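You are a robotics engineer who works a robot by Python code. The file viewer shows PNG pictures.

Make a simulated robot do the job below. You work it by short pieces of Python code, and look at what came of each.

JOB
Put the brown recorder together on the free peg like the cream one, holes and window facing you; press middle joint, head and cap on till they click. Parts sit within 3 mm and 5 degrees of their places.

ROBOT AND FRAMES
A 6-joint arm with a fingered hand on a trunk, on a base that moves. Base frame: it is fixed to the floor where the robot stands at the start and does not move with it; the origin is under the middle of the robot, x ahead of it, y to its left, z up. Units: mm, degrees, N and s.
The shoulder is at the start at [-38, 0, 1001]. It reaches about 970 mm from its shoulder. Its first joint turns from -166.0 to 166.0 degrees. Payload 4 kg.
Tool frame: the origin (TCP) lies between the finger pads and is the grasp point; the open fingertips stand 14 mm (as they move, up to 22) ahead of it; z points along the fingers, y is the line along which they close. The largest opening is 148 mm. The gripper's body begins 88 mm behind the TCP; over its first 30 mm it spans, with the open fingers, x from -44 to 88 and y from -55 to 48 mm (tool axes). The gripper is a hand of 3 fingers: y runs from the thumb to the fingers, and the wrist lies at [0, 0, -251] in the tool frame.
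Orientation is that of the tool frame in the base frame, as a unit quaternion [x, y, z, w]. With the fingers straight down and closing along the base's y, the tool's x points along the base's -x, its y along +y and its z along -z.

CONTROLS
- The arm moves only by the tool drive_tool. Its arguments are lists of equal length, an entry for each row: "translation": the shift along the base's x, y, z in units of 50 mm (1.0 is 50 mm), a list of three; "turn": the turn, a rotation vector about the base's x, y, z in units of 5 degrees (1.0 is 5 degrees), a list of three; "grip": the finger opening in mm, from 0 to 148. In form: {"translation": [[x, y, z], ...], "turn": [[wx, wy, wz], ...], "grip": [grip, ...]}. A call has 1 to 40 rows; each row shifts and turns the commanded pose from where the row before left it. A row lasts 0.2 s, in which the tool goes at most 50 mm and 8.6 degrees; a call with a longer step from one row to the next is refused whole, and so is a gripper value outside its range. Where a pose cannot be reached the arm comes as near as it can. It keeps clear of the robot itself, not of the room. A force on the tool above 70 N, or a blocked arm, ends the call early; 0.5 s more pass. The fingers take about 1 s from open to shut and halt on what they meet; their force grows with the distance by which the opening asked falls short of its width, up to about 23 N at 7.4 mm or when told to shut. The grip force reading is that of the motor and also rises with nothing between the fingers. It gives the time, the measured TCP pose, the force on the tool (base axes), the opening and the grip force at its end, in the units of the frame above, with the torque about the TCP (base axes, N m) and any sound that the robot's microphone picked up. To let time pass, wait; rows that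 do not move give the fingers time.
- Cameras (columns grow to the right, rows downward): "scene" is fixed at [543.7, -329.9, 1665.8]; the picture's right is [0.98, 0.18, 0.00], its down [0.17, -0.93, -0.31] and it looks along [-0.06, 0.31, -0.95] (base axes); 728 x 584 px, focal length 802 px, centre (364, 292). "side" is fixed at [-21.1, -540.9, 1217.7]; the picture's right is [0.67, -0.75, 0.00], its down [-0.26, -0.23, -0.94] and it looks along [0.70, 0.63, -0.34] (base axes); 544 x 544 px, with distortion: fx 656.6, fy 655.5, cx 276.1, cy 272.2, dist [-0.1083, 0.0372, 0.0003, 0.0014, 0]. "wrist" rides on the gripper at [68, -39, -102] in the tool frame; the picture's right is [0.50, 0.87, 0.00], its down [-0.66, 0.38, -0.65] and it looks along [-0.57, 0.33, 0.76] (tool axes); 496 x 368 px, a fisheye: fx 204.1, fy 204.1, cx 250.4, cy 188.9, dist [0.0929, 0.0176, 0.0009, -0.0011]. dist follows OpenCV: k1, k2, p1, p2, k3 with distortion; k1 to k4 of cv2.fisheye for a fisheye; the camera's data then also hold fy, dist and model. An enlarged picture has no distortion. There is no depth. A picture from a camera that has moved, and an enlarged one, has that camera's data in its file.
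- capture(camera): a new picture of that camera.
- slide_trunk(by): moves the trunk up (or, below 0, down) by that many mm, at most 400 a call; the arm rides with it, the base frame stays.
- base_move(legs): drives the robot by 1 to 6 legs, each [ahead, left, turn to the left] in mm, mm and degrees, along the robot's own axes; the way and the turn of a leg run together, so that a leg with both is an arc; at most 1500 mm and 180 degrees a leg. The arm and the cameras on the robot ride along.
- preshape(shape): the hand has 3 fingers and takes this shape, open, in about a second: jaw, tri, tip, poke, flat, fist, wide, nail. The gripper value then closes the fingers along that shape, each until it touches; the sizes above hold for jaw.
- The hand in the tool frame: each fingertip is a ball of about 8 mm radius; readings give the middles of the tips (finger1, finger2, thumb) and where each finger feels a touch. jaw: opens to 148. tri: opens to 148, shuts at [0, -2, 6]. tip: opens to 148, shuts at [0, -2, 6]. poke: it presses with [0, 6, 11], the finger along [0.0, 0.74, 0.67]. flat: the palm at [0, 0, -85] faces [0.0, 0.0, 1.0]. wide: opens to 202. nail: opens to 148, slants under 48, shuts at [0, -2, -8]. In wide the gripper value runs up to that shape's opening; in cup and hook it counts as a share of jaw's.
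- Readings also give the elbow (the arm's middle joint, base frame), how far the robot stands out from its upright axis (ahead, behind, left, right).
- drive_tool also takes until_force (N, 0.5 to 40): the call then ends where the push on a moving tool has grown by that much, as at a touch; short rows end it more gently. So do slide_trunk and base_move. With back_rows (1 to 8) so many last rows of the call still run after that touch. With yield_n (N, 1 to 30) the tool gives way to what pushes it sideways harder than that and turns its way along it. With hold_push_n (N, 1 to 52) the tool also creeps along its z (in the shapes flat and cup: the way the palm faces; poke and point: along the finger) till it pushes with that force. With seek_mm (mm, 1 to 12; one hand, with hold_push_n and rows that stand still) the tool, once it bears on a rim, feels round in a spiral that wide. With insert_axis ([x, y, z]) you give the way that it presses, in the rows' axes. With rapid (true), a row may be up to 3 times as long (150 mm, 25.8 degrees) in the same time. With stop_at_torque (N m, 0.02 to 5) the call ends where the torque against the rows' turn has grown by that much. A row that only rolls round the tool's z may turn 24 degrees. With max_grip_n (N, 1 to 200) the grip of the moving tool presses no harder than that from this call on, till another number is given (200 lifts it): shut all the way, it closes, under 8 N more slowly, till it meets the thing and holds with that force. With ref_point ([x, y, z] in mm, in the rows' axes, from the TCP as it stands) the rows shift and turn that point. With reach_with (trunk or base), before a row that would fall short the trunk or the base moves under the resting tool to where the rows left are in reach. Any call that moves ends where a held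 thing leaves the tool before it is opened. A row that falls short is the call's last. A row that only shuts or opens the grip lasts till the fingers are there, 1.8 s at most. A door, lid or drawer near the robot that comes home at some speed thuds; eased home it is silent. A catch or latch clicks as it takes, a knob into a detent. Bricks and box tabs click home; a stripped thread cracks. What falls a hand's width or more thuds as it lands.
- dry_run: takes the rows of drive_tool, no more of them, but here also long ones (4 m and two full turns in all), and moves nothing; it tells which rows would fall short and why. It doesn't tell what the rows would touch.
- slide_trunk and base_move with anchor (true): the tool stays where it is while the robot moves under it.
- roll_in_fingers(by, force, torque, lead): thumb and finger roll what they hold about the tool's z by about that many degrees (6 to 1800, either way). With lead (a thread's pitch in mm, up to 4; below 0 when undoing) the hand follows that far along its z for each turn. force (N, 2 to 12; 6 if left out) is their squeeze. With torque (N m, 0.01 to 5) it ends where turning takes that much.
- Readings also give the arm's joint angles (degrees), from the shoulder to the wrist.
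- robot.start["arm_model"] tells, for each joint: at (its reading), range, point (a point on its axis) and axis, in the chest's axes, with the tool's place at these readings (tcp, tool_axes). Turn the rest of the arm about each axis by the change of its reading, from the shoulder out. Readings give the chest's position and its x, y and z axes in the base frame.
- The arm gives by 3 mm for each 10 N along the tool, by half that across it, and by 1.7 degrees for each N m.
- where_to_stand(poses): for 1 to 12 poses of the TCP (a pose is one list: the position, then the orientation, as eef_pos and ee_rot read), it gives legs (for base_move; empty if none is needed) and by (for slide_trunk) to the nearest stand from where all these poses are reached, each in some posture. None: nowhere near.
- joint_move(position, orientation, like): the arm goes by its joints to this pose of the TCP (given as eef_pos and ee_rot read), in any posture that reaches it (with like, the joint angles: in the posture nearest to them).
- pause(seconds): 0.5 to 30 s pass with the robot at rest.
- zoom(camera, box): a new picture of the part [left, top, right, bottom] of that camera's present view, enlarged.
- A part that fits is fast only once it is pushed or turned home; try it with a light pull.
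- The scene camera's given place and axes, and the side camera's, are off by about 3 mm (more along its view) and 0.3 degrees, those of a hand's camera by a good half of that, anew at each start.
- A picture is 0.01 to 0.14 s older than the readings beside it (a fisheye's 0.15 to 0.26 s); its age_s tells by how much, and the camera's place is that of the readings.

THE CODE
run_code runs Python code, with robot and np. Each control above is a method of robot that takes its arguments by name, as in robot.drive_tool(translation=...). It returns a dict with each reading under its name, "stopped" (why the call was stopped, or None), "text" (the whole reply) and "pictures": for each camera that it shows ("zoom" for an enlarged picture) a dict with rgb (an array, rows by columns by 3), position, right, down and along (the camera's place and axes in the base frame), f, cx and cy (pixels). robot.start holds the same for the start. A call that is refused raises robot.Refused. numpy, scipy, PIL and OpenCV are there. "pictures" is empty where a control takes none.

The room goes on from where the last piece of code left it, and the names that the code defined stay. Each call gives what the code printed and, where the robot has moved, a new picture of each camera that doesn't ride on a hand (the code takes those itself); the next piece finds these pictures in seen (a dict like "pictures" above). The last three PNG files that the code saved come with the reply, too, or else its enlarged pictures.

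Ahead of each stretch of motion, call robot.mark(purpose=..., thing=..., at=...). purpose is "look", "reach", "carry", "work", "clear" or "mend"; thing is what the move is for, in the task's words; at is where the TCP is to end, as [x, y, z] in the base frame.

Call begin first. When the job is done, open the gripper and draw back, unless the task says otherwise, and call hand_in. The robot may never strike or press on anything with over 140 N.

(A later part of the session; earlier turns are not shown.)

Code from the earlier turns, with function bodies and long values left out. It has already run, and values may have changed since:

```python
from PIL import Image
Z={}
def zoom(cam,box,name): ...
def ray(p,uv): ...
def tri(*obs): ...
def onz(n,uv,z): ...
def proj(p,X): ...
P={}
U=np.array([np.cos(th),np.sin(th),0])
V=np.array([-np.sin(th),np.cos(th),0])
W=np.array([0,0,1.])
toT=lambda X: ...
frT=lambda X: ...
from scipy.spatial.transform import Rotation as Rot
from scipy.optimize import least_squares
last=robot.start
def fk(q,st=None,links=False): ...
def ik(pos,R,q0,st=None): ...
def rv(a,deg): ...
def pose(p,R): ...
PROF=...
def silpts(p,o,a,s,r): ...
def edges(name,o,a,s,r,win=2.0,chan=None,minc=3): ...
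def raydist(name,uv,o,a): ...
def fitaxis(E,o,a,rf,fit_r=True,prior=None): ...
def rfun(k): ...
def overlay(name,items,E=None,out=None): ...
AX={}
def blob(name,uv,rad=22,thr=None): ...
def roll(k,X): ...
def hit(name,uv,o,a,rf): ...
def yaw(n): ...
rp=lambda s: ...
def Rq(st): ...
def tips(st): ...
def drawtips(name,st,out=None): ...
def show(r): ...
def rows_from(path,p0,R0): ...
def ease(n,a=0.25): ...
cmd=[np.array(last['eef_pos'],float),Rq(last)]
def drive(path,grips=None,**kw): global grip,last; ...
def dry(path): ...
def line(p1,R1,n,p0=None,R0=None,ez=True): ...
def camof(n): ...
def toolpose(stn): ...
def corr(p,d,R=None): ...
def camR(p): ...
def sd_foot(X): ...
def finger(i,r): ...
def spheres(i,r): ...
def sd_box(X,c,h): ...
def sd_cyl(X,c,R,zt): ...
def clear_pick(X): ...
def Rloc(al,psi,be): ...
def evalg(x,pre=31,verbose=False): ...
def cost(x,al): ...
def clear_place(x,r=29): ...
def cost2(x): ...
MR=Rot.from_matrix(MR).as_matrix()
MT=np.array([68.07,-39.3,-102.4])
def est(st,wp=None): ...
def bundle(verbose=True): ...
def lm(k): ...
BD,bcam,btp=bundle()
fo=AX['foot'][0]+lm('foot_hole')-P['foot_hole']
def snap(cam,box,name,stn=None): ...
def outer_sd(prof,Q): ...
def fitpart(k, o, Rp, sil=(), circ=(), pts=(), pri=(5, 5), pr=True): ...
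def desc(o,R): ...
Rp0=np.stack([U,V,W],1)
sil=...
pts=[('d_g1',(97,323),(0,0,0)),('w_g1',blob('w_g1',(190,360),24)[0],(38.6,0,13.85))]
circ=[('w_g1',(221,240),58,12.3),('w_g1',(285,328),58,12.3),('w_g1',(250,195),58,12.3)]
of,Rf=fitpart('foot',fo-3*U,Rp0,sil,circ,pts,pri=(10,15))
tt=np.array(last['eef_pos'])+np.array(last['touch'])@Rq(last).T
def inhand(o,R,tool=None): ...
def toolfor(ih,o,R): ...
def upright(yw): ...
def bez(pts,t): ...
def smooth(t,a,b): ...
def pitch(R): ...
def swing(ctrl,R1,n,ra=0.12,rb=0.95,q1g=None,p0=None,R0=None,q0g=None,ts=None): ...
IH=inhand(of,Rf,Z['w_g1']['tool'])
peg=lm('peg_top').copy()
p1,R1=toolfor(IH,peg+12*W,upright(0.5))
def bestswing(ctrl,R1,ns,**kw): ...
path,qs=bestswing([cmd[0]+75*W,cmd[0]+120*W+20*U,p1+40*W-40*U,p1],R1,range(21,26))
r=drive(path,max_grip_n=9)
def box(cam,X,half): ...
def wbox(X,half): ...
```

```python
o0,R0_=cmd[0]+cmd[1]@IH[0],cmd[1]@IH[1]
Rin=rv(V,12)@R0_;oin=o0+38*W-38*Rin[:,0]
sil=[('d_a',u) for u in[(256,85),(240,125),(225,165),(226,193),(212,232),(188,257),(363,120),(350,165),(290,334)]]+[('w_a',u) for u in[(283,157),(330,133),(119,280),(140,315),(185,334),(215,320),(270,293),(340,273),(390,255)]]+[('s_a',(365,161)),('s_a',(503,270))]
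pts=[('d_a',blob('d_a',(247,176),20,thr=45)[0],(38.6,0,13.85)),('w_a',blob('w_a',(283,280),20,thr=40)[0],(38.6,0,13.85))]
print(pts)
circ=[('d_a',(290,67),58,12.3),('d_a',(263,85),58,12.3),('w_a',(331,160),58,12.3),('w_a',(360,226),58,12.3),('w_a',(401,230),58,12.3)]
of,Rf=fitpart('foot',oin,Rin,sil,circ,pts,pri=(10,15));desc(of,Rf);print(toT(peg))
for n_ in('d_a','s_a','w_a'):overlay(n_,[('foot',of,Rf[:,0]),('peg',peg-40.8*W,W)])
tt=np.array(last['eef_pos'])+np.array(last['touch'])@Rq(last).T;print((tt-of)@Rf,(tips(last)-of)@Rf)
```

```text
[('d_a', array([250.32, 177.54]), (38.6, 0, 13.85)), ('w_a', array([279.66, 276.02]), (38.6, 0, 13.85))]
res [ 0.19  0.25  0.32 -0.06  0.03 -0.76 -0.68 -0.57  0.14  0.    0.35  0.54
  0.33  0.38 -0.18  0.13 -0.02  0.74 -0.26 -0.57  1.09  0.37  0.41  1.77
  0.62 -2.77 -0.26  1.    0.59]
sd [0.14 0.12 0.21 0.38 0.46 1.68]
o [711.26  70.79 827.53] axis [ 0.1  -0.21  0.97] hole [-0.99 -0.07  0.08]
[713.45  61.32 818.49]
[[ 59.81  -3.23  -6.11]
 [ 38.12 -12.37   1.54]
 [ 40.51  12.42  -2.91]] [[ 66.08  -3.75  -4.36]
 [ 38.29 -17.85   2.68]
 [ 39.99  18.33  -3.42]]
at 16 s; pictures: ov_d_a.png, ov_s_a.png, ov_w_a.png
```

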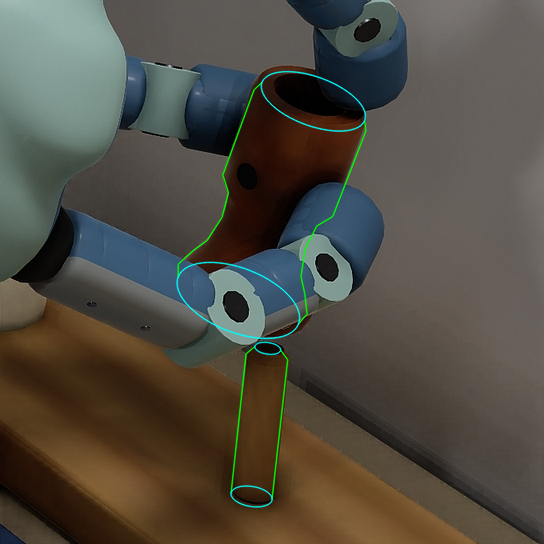

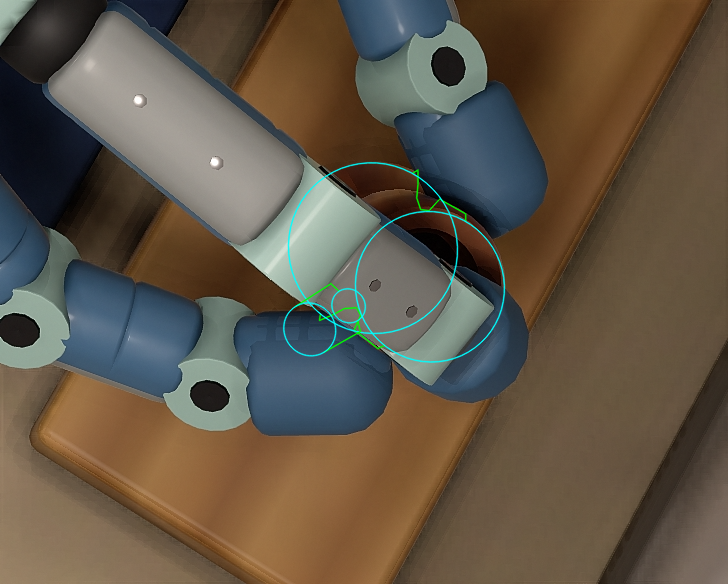

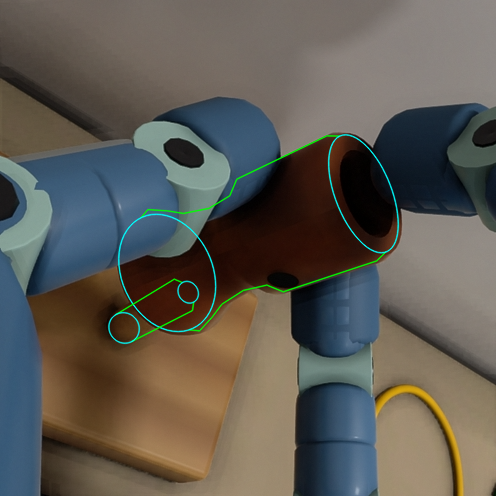

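```python
def bright(name,g=0.6):
    im=Z[name]['rgb'].astype(float)/255;im=(im/np.percentile(im,99.5)).clip(0,1)**g
    Image.fromarray((im*255).astype(np.uint8)).save(name+'.png')
snap('side',box('side',of+22*W,33),'d_a2');bright('d_a2')
snap('wrist',[165,140,280,225],'w_a2');bright('w_a2')
snap('scene',box('scene',of+40*W,28),'s_a2');bright('s_a2')
```

```text
at 16 s; pictures: d_a2.png, w_a2.png, s_a2.png
```

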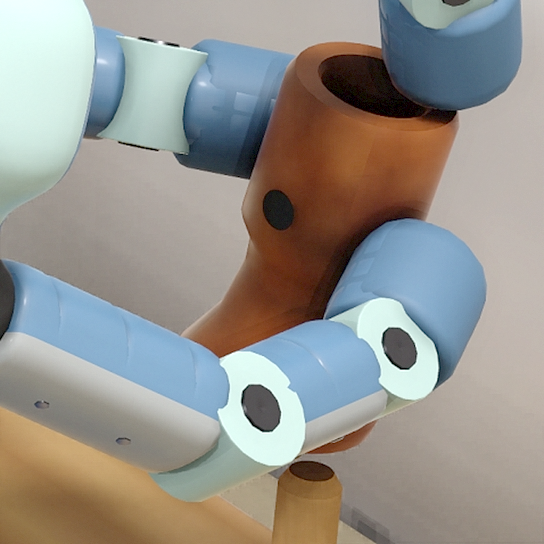

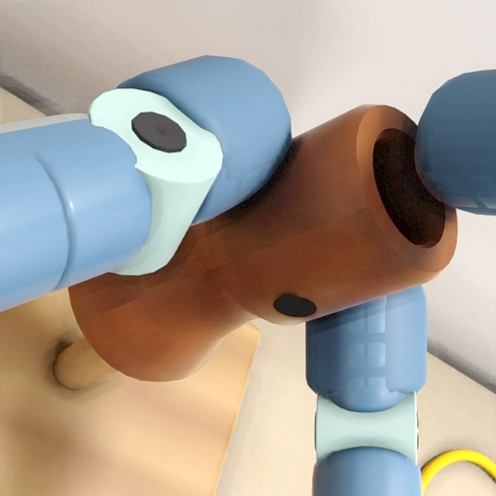

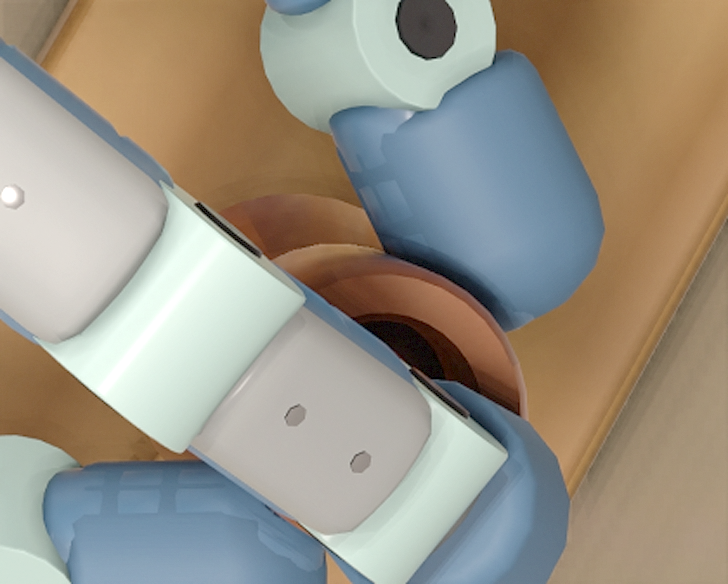

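```python
silF=[('d_a2',u) for u in[(286,75),(270,120),(250,180),(243,212),(246,260),(222,301),(185,333),(457,130),(443,170),(427,215),(373,428),(350,449)]]+[('s_a2',u) for u in[(222,208),(295,194),(355,204),(526,405)]]
circF=[('d_a2',(325,43),58,12.3),('d_a2',(296,68),58,12.3),('d_a2',(345,110),58,12.3),('d_a2',(430,130),58,12.3),('s_a2',(420,267),58,12.3),('s_a2',(500,334),58,12.3),('s_a2',(521,400),58,12.3),('s_a2',(310,245),31,13.4)]
ptsF=[('d_a2',(278,209.5),(38.6,0,13.85))]
silW=[('w_a2',u) for u in[(295,137),(358,106),(70,295),(85,338),(120,372),(165,381),(195,369),(225,340),(262,321),(310,319),(370,299),(435,277)]]
circW=[('w_a2',(358,135),58,12.3),('w_a2',(383,104),58,12.3),('w_a2',(387,222),58,12.3),('w_a2',(457,230),58,12.3),('w_a2',(435,268),58,12.3)]
ptsW=[('w_a2',(295,305),(38.6,0,13.85))]
a=fitpart('foot',of,Rf,silF,circF,ptsF,pri=(10,15));desc(*a)
b=fitpart('foot',of,Rf,silW,circW,ptsW,pri=(10,15));desc(*b)
c=fitpart('foot',of,Rf,silF+silW,circF+circW,ptsF+ptsW,pri=(10,15));desc(*c)
print('tool est - cmd',toT(Z['w_a2']['tool'][0]-cmd[0]),toT(np.degrees(Rot.from_matrix(Z['w_a2']['tool'][1]@cmd[1].T).as_rotvec())))
print(proj(Z['d_a2'],peg),proj(Z['w_a2'],peg-40.8*W),proj(Z['w_a'],lm('stand_fr')))
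for n_ in('d_a2','s_a2','w_a2'):overlay(n_,[('foot',c[0],c[1][:,0]),('peg',peg-40.8*W,W)])
```

```text
res [-0.23 -0.08 -0.08 -0.42 -0.31 -0.   -0.04  0.    0.01 -0.02  0.8   0.57
  0.32  0.41  0.85 -0.38  0.4   0.04  0.68  0.05  1.15  0.12  0.22  0.11
  0.08 -0.09]
sd [0.39 0.15 0.18 0.24 0.75 0.72]
o [710.96  69.3  828.53] axis [ 0.09 -0.18  0.98] hole [-0.99 -0.14  0.07]
res [-0.12 -0.11 -0.04  0.05  0.05 -0.08 -0.46  0.35  0.28 -0.16 -0.11  0.14
  0.15  0.03  0.69  0.02  0.14  0.08 -0.11]
sd [0.24 0.4  0.61 0.49 0.45 0.89]
o [709.79  71.3  829.52] axis [ 0.09 -0.2   0.98] hole [-0.99 -0.07  0.08]
res [-0.09 -0.01 -0.09 -0.55 -0.46 -0.05 -0.19 -0.04 -0.07 -0.03  0.94  0.56
  0.1   0.04  0.38 -0.6   0.13  0.08  0.82  0.86  0.63  0.15 -0.74 -0.17
  0.5  -0.06  0.06  0.41  0.76  0.02  1.05  0.53  1.17  0.06  0.43  0.04
  0.08  0.29  0.91  0.21  0.06 -0.83  0.02  0.95  0.01]
sd [0.1  0.08 0.14 0.19 0.31 0.81]
o [711.04  69.92 828.02] axis [ 0.09 -0.18  0.98] hole [-0.99 -0.1   0.08]
tool est - cmd [ 0.39  0.91 -1.08] [-0.13  0.18  0.03]
[[309.38 471.28]] [[ 77.67 371.62]] [[207.43 480.48]]
at 16 s; pictures: ov_d_a2.png, ov_s_a2.png, ov_w_a2.png
```

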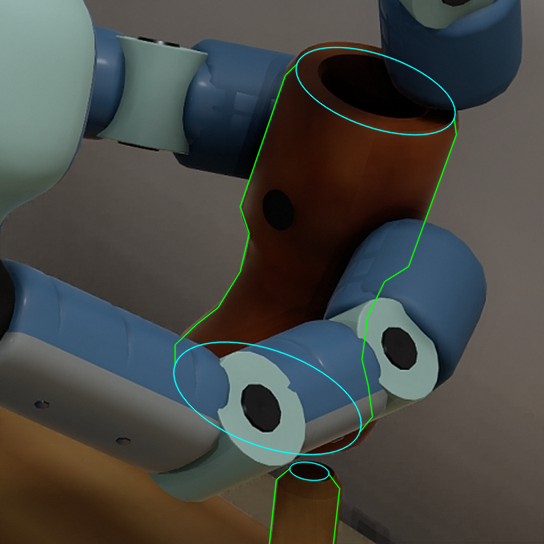

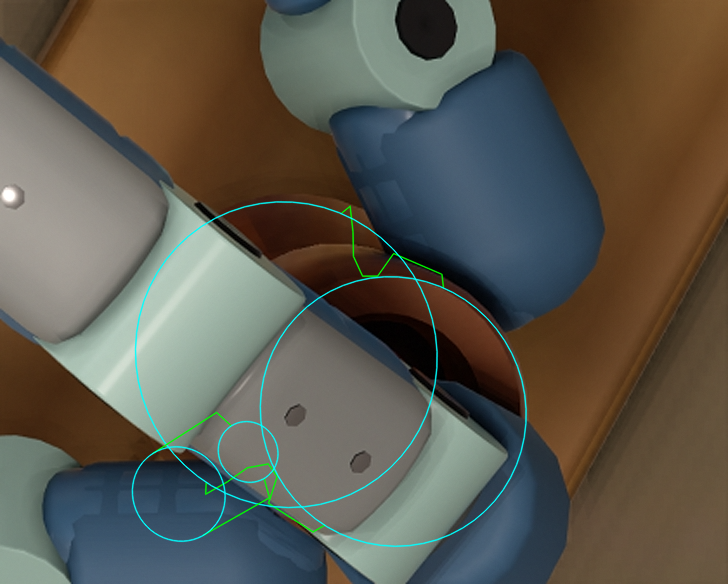

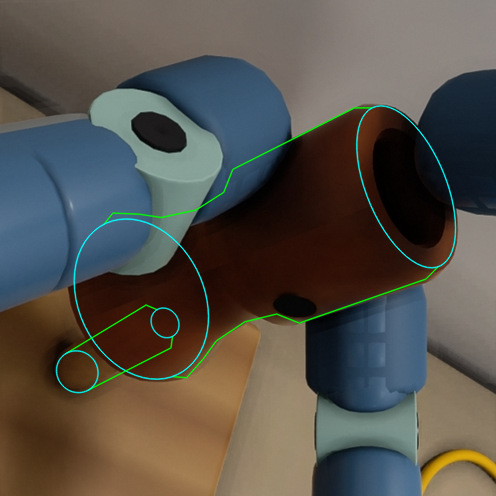

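```python
of,Rf=c
IH=inhand(of+0.3*W,Rf)
zst=777.4
pF,RF=toolfor(IH,np.r_[peg[:2],zst],upright(0.5));print(toT(pF),pitch(RF),toT(RF[:,2]))
X=np.concatenate([pF+spheres(i,28)@RF.T for i in range(3)]);print('lowest finger centre over stand',X[:,2].min()-zst)
t=np.linspace(0,2*np.pi,36)
B=np.concatenate([np.stack([rr*np.cos(t),rr*np.sin(t),zz+0*t],1) for zz,rr in[(-86,48),(-95,50),(-105,48),(-120,45),(-136,42),(-160,38)]])@RF.T+pF
print('cap',sd_cyl(B,lm('cap_top')[:2],15,lm('cap_top')[2]).min(),'body low',B[:,2].min(),'cam',toT(pF+RF@MT))
p1,R1=toolfor(IH,peg+5*W,upright(0.5))
print(ik(p1,R1,last['joint angles']))
robot.mark(purpose='carry',thing='foot joint of the brown recorder',at=[float(x) for x in pF])
r=drive(line(p1,R1,6))
print(r['fingertips'],r.get('touch'),r['joint angles'])
snap('side',box('side',peg+22*W,36),'d_b');bright('d_b')
snap('wrist',[165,140,280,225],'w_b');bright('w_b')
snap('scene',box('scene',peg+30*W,32),'s_b');bright('s_b')
```

```text
[710.33  59.61 828.52] -12.30863530210536 [ 0.96 -0.18 -0.21]
lowest finger centre over stand 27.82649648573988
cap 7.015564276641046 body low 799.5952770078226 cam [632.8  138.44 895.14]
(array([  8.82,  39.6 ,   0.  ,  99.69,  30.11, -50.67,  52.89]), np.float64(6.376199188135138e-10))
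t 17.1 pos T [711.22  60.96 873.3 ] F T [-0.56 -0.23 -1.6 ] Tq [ 0.   -0.01  0.03] w 29.6 9.2 stopped None
  err T [ 0.89  1.35 -1.32] [ 0.17 -0.27  0.17]
[[14.3, 8.9, 3.9], [-17.6, 10.4, 5.0], [-0.3, -22.0, 5.0]] [[9.3, 6.6, 7.2], [-16.0, 4.6, 5.9], [-1.9, -16.9, 5.2]] [8.8, 39.7, 0.0, 99.6, 29.9, -50.8, 53.1]
at 17 s; pictures: scene, side, d_b.png, w_b.png, s_b.png
```

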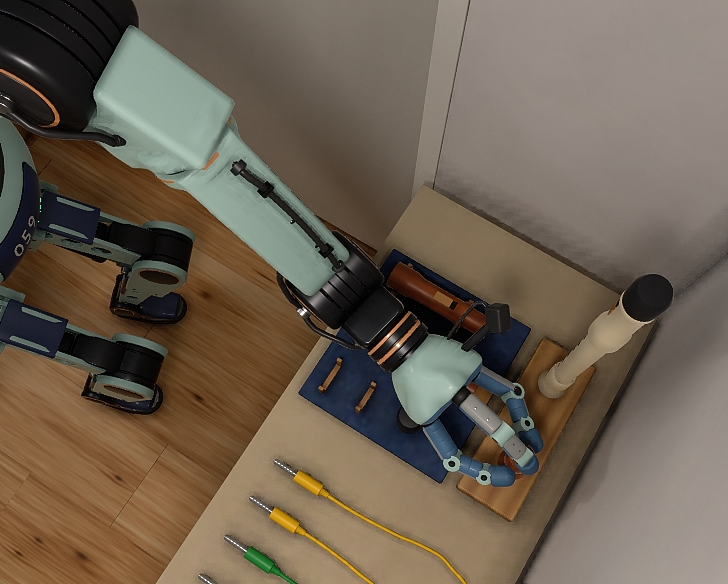

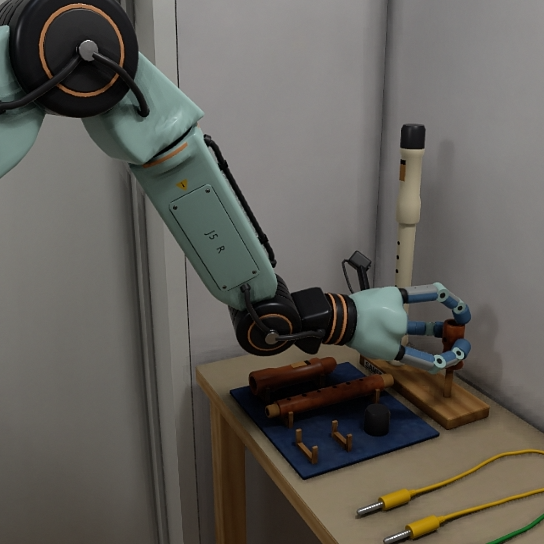

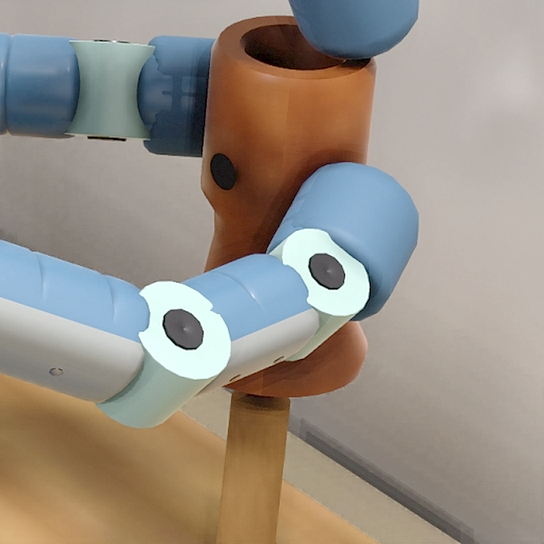

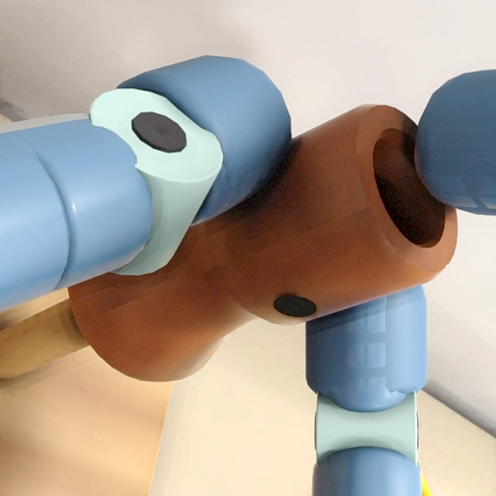

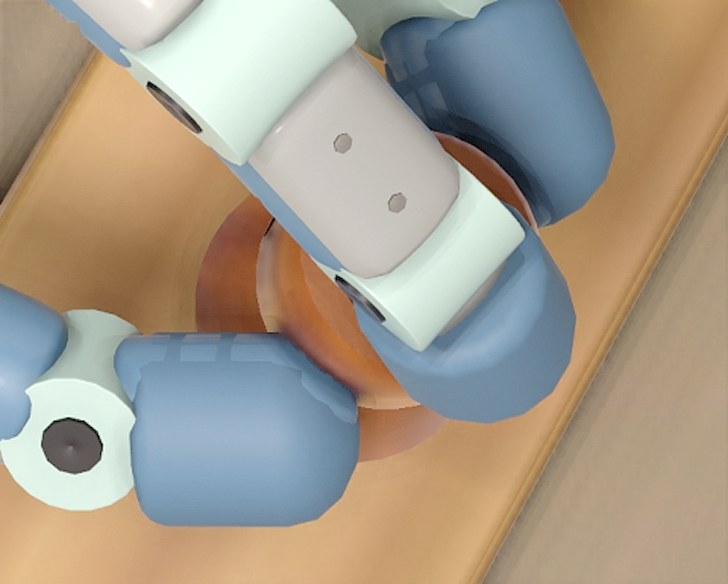

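```python
PROF['foot']=[(0,15.3),(3.2,16.3),(8.5,13.9),(12.5,11.7),(20,10.3),(27,10.8),(31,13.45),(56,13.45),(58.5,12.4)]
silF=[('d_b',u) for u in[(212,55),(208,100),(203,160),(201,190),(213,240),(376,72),(372,115),(367,160),(367,350),(358,373),(330,392),(285,397)]]+[('s_b',u) for u in[(245,200),(213,242),(195,300),(365,461),(410,448),(443,422)]]
circF=[('d_b',(265,16),58.5,12.4),('d_b',(219,40),58.5,12.4),('d_b',(255,69),58.5,12.4),('d_b',(320,79),58.5,12.4),('d_b',(372,62),58.5,12.4),('s_b',(258,280),31,13.45),('s_b',(385,408),31,13.45),('s_b',(490,160),58.5,12.4),('s_b',(530,208),58.5,12.4)]
ptsF=[('d_b',(223,171.5),(38.6,0,13.85))]
o0,R0_=cmd[0]+cmd[1]@IH[0],cmd[1]@IH[1]
a=fitpart('foot',o0,R0_,silF,circF,ptsF,pri=(3,2));desc(*a);print('peg',toT(peg),'yaw',yaw(a[1][:,2]))
silW=[('w_b',u) for _,u in silW];circW=[('w_b',u,58.5,12.4) for _,u,_,_ in circW];ptsW=[('w_b',(295,305),(38.6,0,13.85))]
b=fitpart('foot',o0,R0_,silW,circW,ptsW,pri=(3,2));desc(*b);print(yaw(b[1][:,2]))
for n_,uv in[('d_b',(230,410)),('d_b',(290,410)),('d_b',(217,535)),('d_b',(277,535)),('w_b',(68,297)),('w_b',(20,319)),('w_b',(88,346)),('w_b',(30,373))]:
    print(n_,uv,round(raydist(n_,uv,peg,W),2))
print(toT(Z['w_b']['position']),toT(Z['d_b']['position']))
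for n_ in('d_b','s_b','w_b'):overlay(n_,[('foot',a[0],a[1][:,0]),('peg',peg-40.8*W,W)])
```

```text
res [-0.05 -0.03 -0.05 -0.    0.24 -0.08 -0.04 -0.12  0.13  0.16 -0.06 -0.15
  0.09 -0.15  0.03 -0.03  0.06 -0.08  0.12  0.08  0.04  0.12  0.41  0.04
  0.22  0.02  0.01 -0.04 -0.01]
sd [0.23 0.14 0.27 0.32 0.52 0.53]
o [714.27  61.55 824.39] axis [-0.02  0.    1.  ] hole [-1.   -0.04 -0.02]
peg [713.45  61.32 818.49] yaw 2.117478740113234
res [-0.06 -0.04 -0.08  0.07  0.07 -0.16 -0.46  0.41  0.29 -0.04 -0.02  0.18
  0.22  0.02  0.65  0.09  0.13  0.02 -0.01]
sd [0.18 0.45 0.42 0.39 0.31 0.81]
o [713.09  63.   823.9 ] axis [-0.01 -0.02  1.  ] hole [-1.    0.   -0.01]
-0.1463485497781987
d_b (230, 410) 4.65
d_b (290, 410) -5.3
d_b (217, 535) 4.57
d_b (277, 535) -5.47
w_b (68, 297) 6.6
w_b (20, 319) 6.72
w_b (88, 346) -3.59
w_b (30, 373) -4.18
[634.73 136.06 937.64] [ 185.96 -504.8  1220.55]
at 17 s; pictures: ov_d_b.png, ov_s_b.png, ov_w_b.png
```

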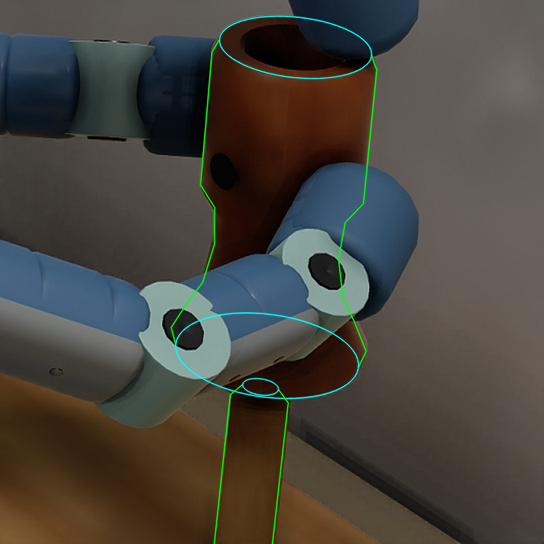

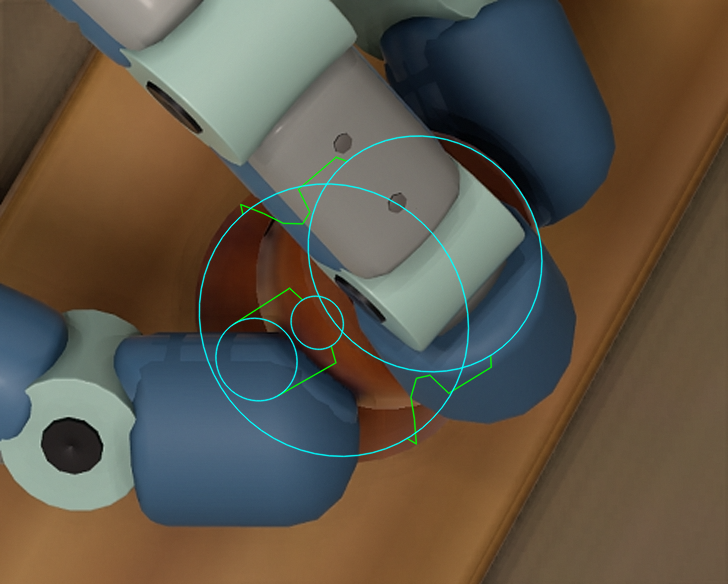

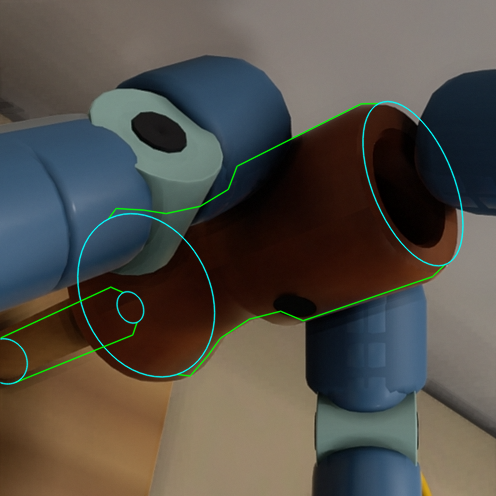

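```python
Rc=rv(V,0.8);ob=a[0]
pF=ob+Rc@(cmd[0]-ob)-(ob[2]-zst+1.0)*W;RF=Rc@cmd[1]
pm=pF.copy();pm[2]=cmd[0][2]-6
path=line(pm,RF,2,ez=False);path+=line(pF,RF,10,p0=pm,R0=RF,ez=False)
r=drive(path,until_force=4)
print(r['text'])
snap('side',box('side',peg-12*W,40),'d_c');bright('d_c')
```

```text
t 20.0 pos T [711.03  61.96 826.9 ] F T [-0.2 -0.3  2.1] Tq [ 0.03 -0.02  0.02] w 29.1 7.2 stopped None
  err T [0.   2.35 0.22] [ 0.04 -0.02  0.12]
time: 20.0
eef_pos: [682.1, -210.1, 826.9]
ee_rot: [0.78, -0.056, 0.549, 0.295]
wrist_force: [-0.3, -0.2, 2.1]
torque: [0.02, -0.03, 0.02]
gripper_width: 29.1
gripper_force: 7.2
shape: jaw
fingertips: [[14.3, 8.9, 3.9], [-17.9, 10.8, 5.1], [-0.3, -22.0, 5.0]]
touch: [[8.9, 5.6, 7.3], [-15.6, 5.1, 5.9], [-1.6, -17.6, 5.2]]
joint angles: [8.6, 45.3, 0.0, 97.3, 29.2, -52.9, 54.6]
elbow: [291.2, -43.1, 1176.4]
joints allow a turn about the tool's z of: [110.0, -220.0]
trunk travel left (down, up): [-150.0, 167.0]
robot x, y, heading: [0.7, -1.7, -0.1]
stands out: [709.0, 316.0, 361.0, 260.0]
chest position: [-67.2, -0.3, 1007.6]
chest axes: [[0.9806, 0.0, -0.1959], [0.0, 1.0, 0.0], [0.1959, 0.0, 0.9806]]
at 20 s; pictures: scene, side, d_c.png
```

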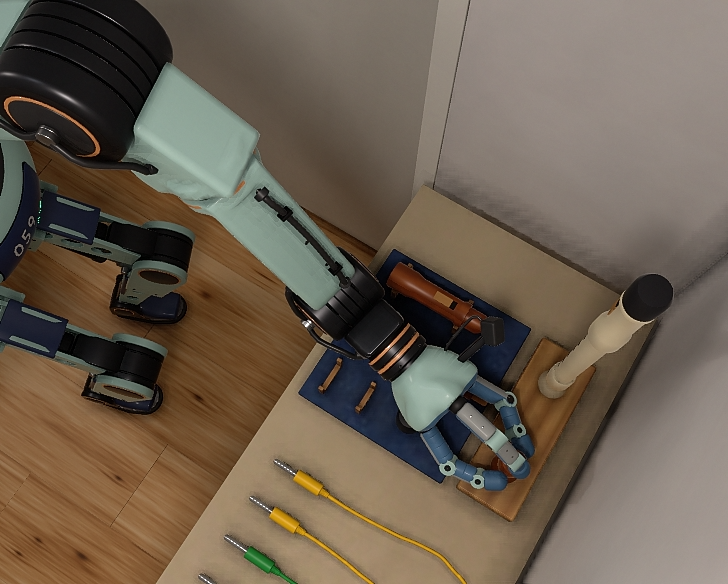

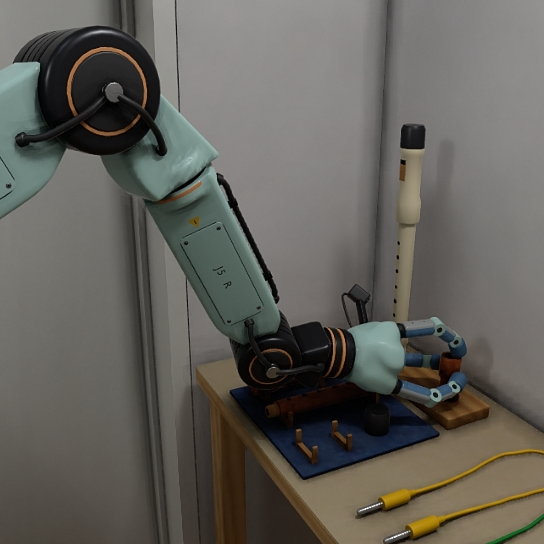

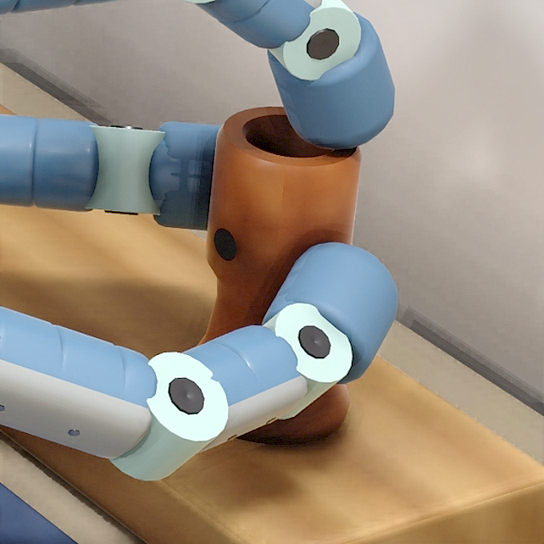

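```python
silF=[('d_c',u) for u in[(219,140),(213,190),(207,250),(215,290),(208,335),(360,160),(357,200),(353,240),(350,405),(343,425),(320,439),(280,443)]]
circF=[('d_c',(265,107),58.5,12.4),('d_c',(223,126),58.5,12.4),('d_c',(255,155),58.5,12.4),('d_c',(310,165),58.5,12.4),('d_c',(357,150),58.5,12.4)]
a=fitpart('foot',np.r_[peg[:2],zst],upright(0),silF,circF,[('d_c',(224.5,244),(38.6,0,13.85))],pri=(0.7,2));desc(*a);print(yaw(a[1][:,2]))
shiftm=lambda k:lm(k)-P[k]
mo=AX['mid'][0]+shiftm('h0');ma=AX['mid'][1]*105+shiftm('h5')-shiftm('h0');ma/=np.linalg.norm(ma)
print(toT(mo),toT(ma)*57.3)
def lying(a,rollv):
    s=np.cross(W,a);s/=np.linalg.norm(s);h=np.cross(a,s);R=np.stack([a,s,h],1);return rv(a,-rollv)@R
Rm=lying(ma,-3.5);desc(mo,Rm)
Rgm=Rm@np.diag([1,-1,-1.]);sg_m=62
pgm=mo+sg_m*ma-Rgm@np.array([0,-5.9,4.3]);print(toT(pgm))
pb=cmd[0]-32*cmd[1][:,2]+4*W
path0=[(cmd[0],cmd[1])]+line(pb,cmd[1],3,ez=False)
phm=pgm-32*Rgm[:,2]
path1,qs=bestswing([pb-40*cmd[1][:,2]+25*W,phm+60*W+20*U,phm],Rgm,range(17,22),p0=pb,R0=cmd[1],ra=0.0,rb=0.97)
for (p,R),q in zip(path1,qs): print(toT(p),round(pitch(R)),q)
dry(path0+path1)
```

```text
res [-0.37 -0.16 -0.12  0.53  0.09 -0.27 -0.03  0.04 -0.04  0.24 -0.23 -0.47
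  0.11  0.2   0.04  0.1   0.26  0.03 -0.12]
sd [0.68 0.32 0.43 0.36 0.75 0.76]
o [713.62  60.65 777.85] axis [0.01 0.02 1.  ] hole [-1.   -0.01  0.01]
0.6524693179997307
[493.02 114.95 787.95] [57.3   0.35  0.03]
o [493.02 114.95 787.95] axis [1.   0.01 0.  ] hole [-0.   -0.06  1.  ]
[555.06 109.18 791.91]
rows 21 min |j6| 1.9
[678.9   65.51 839.08] -13 [  7.27  41.37   0.   104.63  29.65 -56.11  55.77]
[675.81  66.16 841.63] -14 [  7.24  40.57   0.   105.44  29.52 -55.66  56.  ]
[670.9   67.35 845.33] -15 [  7.35  38.94   0.   106.74  29.09 -53.79  56.76]
[663.99  69.29 849.91] -19 [  7.83  36.05   0.   108.4   28.07 -48.86  58.57]
[656.23  71.72 854.29] -24 [  8.74  32.5    0.   109.57  26.54 -40.94  61.27]
[648.2   74.48 858.06] -29 [  9.73  29.38   0.   109.95  24.98 -32.5   64.03]
[639.97  77.47 861.17] -34 [ 10.72  26.8    0.   109.58  23.42 -23.86  66.78]
[631.63  80.64 863.57] -40 [ 11.65  24.82   0.   108.53  21.86 -15.15  69.54]
[623.25  83.91 865.19] -45 [ 12.48  23.47   0.   106.88  20.3   -6.54  72.29]
[614.93  87.22 865.99] -50 [ 13.15  22.74   0.   104.7   18.74   1.88  75.05]
[606.75  90.49 865.91] -56 [ 13.65  22.59   0.   102.09  17.18  10.06  77.81]
[598.78  93.66 864.89] -61 [13.95 22.99  0.   99.09 15.62 17.98 80.56]
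[591.12  96.67 862.88] -66 [14.07 23.92  0.   95.74 14.06 25.65 83.32]
[583.84  99.42 859.82] -72 [14.02 25.35  0.   92.05 12.5  33.12 86.07]
[577.03 101.87 855.66] -77 [13.8  27.28  0.   88.   10.94 40.44 88.83]
[570.77 103.95 850.35] -82 [13.45 29.71  0.   83.55  9.38 47.69 91.58]
[565.15 105.57 843.82] -87 [13.03 32.15  0.   79.66  8.05 53.64 93.93]
[560.54 106.62 836.58] -89 [12.68 33.6   0.   78.07  7.34 56.2  95.18]
[557.56 107.07 830.45] -90 [12.51 34.07  0.   78.25  7.15 56.21 95.53]
[555.82 107.21 826.06] -90 [12.43 34.17  0.   78.87  7.14 55.51 95.53]
[555.05 107.22 823.85] -90 [12.4  34.24  0.   79.16  7.14 55.17 95.53]
max step 11.041120082676217 6.292240295046572
every row is in reach
fingertips at the last pose, as now bent (base frame): [[566.0, -121.0, 819.0], [534.0, -112.0, 818.0], [563.0, -88.0, 820.0]]
at 20 s; pictures: scene, side
```

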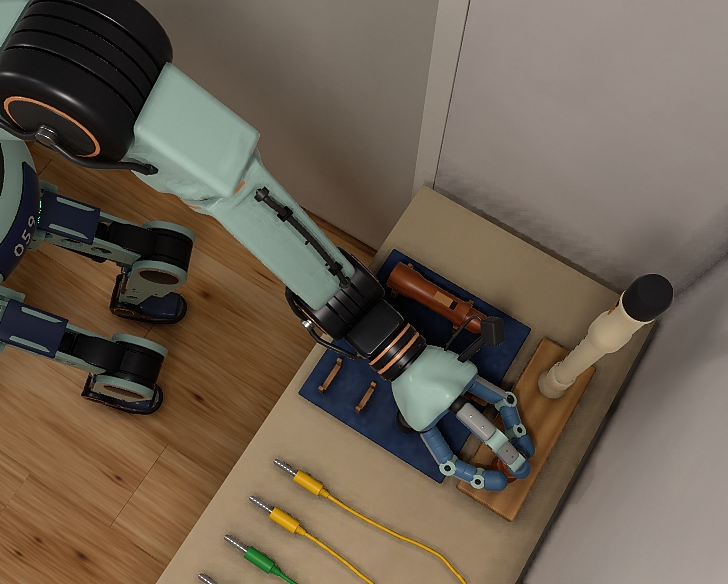

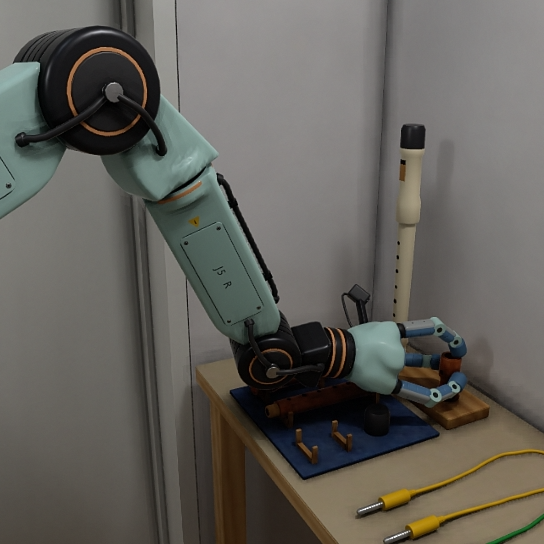

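```python
ho=AX['head'][0]+(shiftm('w1')+shiftm('w2'))/2;ha=AX['head'][1]*27+(shiftm('w3')+shiftm('w4')-shiftm('w1')-shiftm('w2'))/2*0;ha/=np.linalg.norm(ha)
ha=rv(W,0.2)@rv(V,-0.1)@ha
def sd_seg(X,a,b,r):
    t=np.clip((X-a)@(b-a)/((b-a)@(b-a)),0,1);return np.linalg.norm(X-a-t[:,None]*(b-a),axis=1)-r
def handpts(p,R,g):
    t=np.linspace(0,2*np.pi,24,endpoint=False)
    B=np.concatenate([np.stack([rr*np.cos(t),rr*np.sin(t),zz+0*t],1) for zz,rr in[(-86,48),(-95,50),(-105,48),(-120,45),(-136,42),(-160,38),(-200,45),(-251,62)]])
    F=np.concatenate([spheres(i,g/2+8) for i in range(3)]+[MT[None]+[0,0,-10]])
    rad=np.r_[np.zeros(len(B)),np.full(len(F)-1,9.5),24]
    return np.r_[B,F]@R.T+p,rad
crm=lm('cream_top')
OB={'cap':lambda X:sd_cyl(X,lm('cap_top')[:2],15,lm('cap_top')[2]),'mid':lambda X:sd_seg(X,mo-5*ma,mo+160*ma,11.5),'head':lambda X:sd_seg(X,ho+10*ha,ho+110*ha,16),
 'cream':lambda X:sd_cyl(X,crm[:2],16,crm[2]),'built':lambda X:sd_cyl(X,peg[:2],13.5,zst+58.5),'mat':lambda X:X[:,2]-763.5,'wall':lambda X:800-X@U}
def clearance(path,grips):
    out={}
    for i,((p,R),g) in enumerate(zip(path,grips)):
        X,rad=handpts(p,R,g)
        for k,f in OB.items():
            d=(f(X)-rad).min()
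            if k not in out or d<out[k][0]: out[k]=(round(float(d),1),i)
    print(out)
pb=cmd[0]-32*cmd[1][:,2]+5*W
path0=[(cmd[0],cmd[1])]+[(cmd[0]+(pb-cmd[0])*t,cmd[1]) for t in(0.2,0.55,1)]
phm=pgm-30*Rgm[:,2]
n=19;ts=np.arange(1,n+1)/n
best=None
for n in range(16,20):
    ts=np.arange(1,n+1)/n
    p_,q_=swing([pb-40*cmd[1][:,2]+25*W,phm+60*W+4*U,phm],Rgm,n,p0=pb,R0=cmd[1],ra=0.0,rb=0.97,ts=ts)
    j=q_[:,5];m=np.abs(np.r_[j,(j[1:]+j[:-1])/2]).min()
    if best is None or m>best[0]:best=(m,p_)
path1=best[1];print(best[0],len(path1))
path2=[(phm+(pgm-phm)*t,Rgm) for t in(0.33,0.6,0.8,0.93,1)]
grips=[46]*4+list(np.linspace(46,56,len(path1)))
grips=[46]*4+[46]*3+[56]*(len(path1)-3)+[56]*len(path2)
clearance(path0+path1+path2,grips);dry(path0+path1+path2)
```

```text
1.5489923525186338 19
{'cap': (6.6, 0), 'mid': (2.9, 26), 'head': (12.7, 27), 'cream': (37.7, 0), 'built': (3.2, 0), 'mat': (12.0, 27), 'wall': (67.7, 0)}
max step 15.062880339987897 5.841349045341497
every row is in reach
fingertips at the last pose, as now bent (base frame): [[567.0, -119.0, 787.0], [535.0, -110.0, 786.0], [564.0, -86.0, 788.0]]
at 20 s; pictures: scene, side
```

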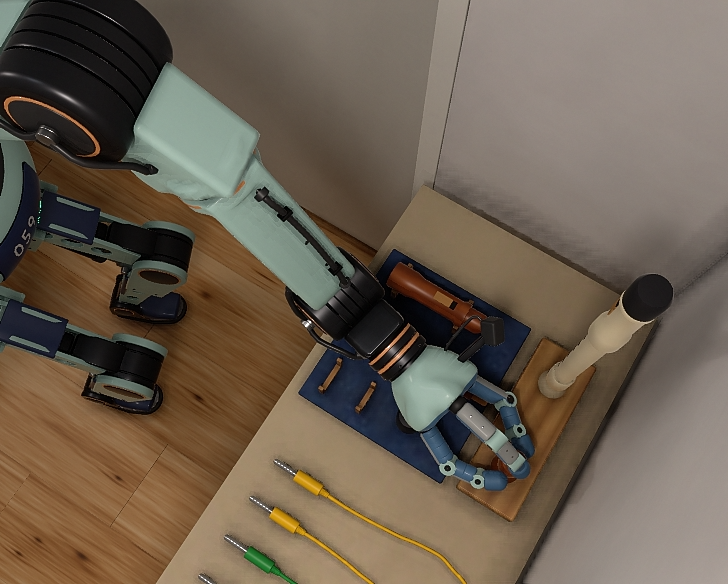

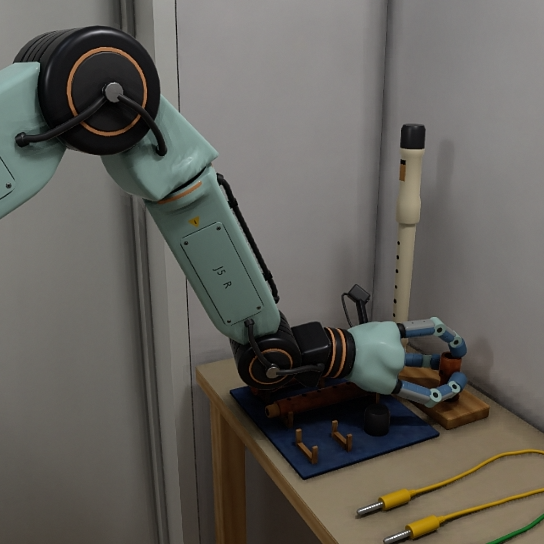

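```python
robot.mark(purpose='clear',thing='foot joint of the brown recorder',at=[float(x) for x in pb])
r=drive(path0,[46]*4)
robot.mark(purpose='reach',thing='middle joint',at=[float(x) for x in pgm])
off=-0.5*V
pp=[(p+off*min(1,i/8),R) for i,(p,R) in enumerate(path1+path2)]
r=drive(pp,[46]*3+[60]*(len(pp)-3))
print(r['fingertips'],r.get('touch'),r['joint angles'])
snap('wrist',wbox(mo+62*ma,85),'w_m');bright('w_m')
snap('side',box('side',peg-12*W,36),'d_f');bright('d_f')
snap('side',box('side',mo+62*ma,60),'d_m');bright('d_m')
print('tool est - cmd',toT(Z['w_m']['tool'][0]-cmd[0]),toT(np.degrees(Rot.from_matrix(Z['w_m']['tool'][1]@cmd[1].T).as_rotvec())))
```

```text
t 21.8 pos T [680.92  66.46 838.7 ] F T [-0.69  0.37  0.  ] Tq [-0.03  0.02  0.01] w 46.9 0.0 stopped None
  err T [ 0.58  1.23 -0.13] [ 0.04 -0.02  0.12]
t 26.9 pos T [553.22 109.05 790.7 ] F T [-0.06  0.41 -0.4 ] Tq [0.01 0.04 0.01] w 60.3 0.1 stopped None
  err T [-1.84  0.37 -1.21] [ 0.16 -0.2   0.07]
[[32.9, 18.2, 5.4], [-31.7, 19.4, 6.0], [-0.2, -37.8, 6.2]] None [12.2, 36.6, 0.0, 80.4, 7.6, 51.2, 95.0]
wrist px 242 168
tool est - cmd [-1.55 -0.07 -0.51] [ 0.17 -0.2   0.04]
at 27 s; pictures: scene, side, w_m.png, d_f.png, d_m.png
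```

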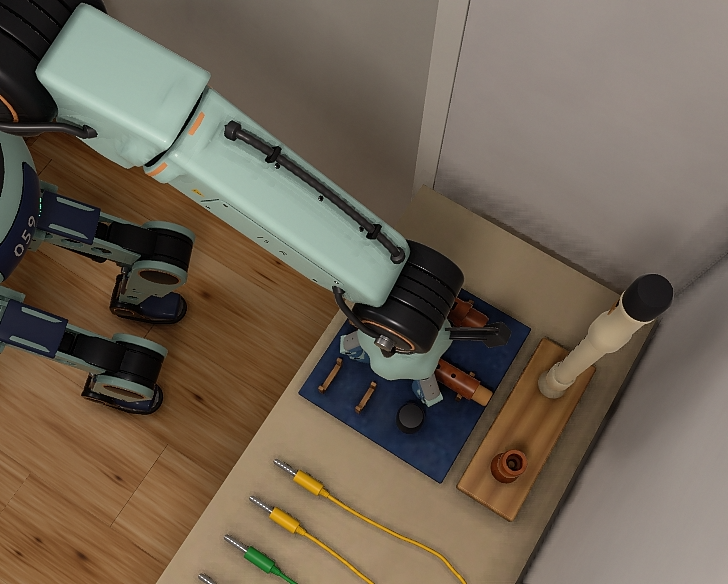

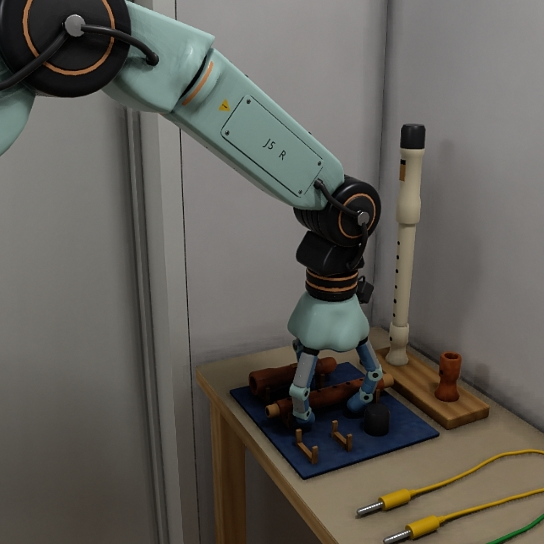

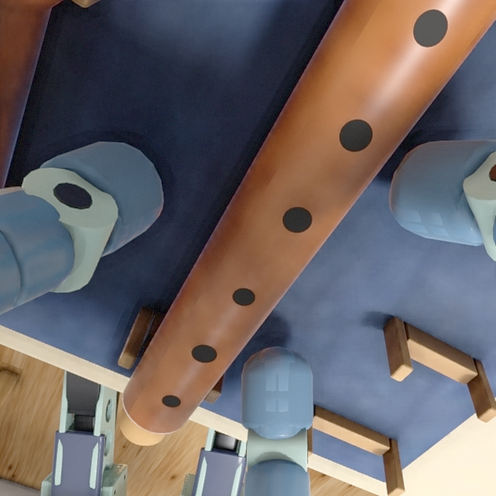

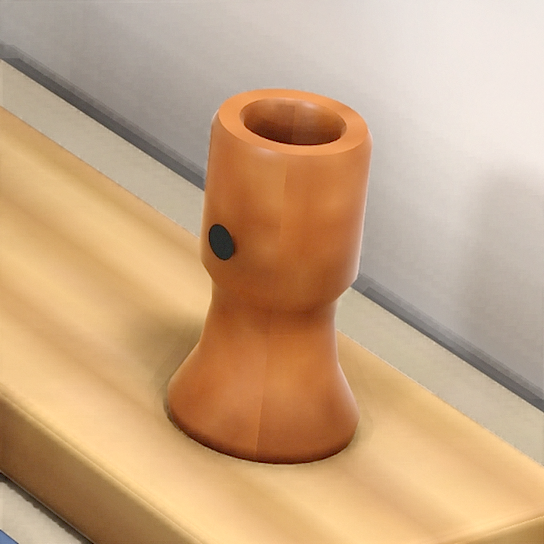

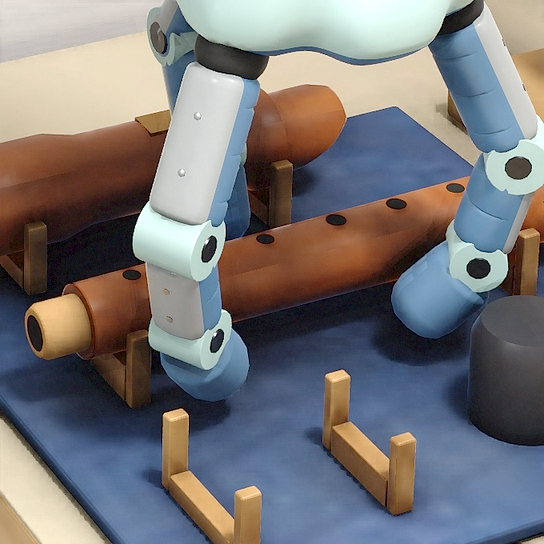

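```python
snap('scene',box('scene',peg,24),'s_f');bright('s_f',0.8)
hs=[(171,401),(204,353),(244,297),(297,220),(356,135),(430,28)]
print([ (blob('w_m',u,26)[0]-proj(Z['w_m'],lm('h%d'%i))[0]).round(1) for i,u in enumerate(hs)])
r=drive([(cmd[0],cmd[1])],[0],max_grip_n=7.5)
print(r['fingertips'],r.get('touch'))
snap('wrist',wbox(mo+62*ma,85),'w_m2');bright('w_m2')
snap('side',box('side',mo+62*ma,70),'d_m2');bright('d_m2')
```

```text
[array([-1. , -0.6]), array([-2. , -0.1]), array([-3.3,  1.1]), array([-5.4,  2.6]), array([-7.9,  4.9]), array([-10.9,   7.8])]
t 28.8 pos T [553.33 108.77 790.8 ] F T [-0.43  0.26  0.  ] Tq [-0.02  0.   -0.01] w 26.3 0.1 stopped None
  err T [-1.72  0.09 -1.11] [ 0.16 -0.2   0.07]
[[15.1, 10.2, 7.5], [-15.9, 9.9, 5.9], [0.5, -25.8, 5.7]] [[15.6, 2.7, 4.0], [-15.8, 3.1, 4.5], [0.6, -18.9, 4.0]]
wrist px 242 168
at 29 s; pictures: scene, side, s_f.png, w_m2.png, d_m2.png
```

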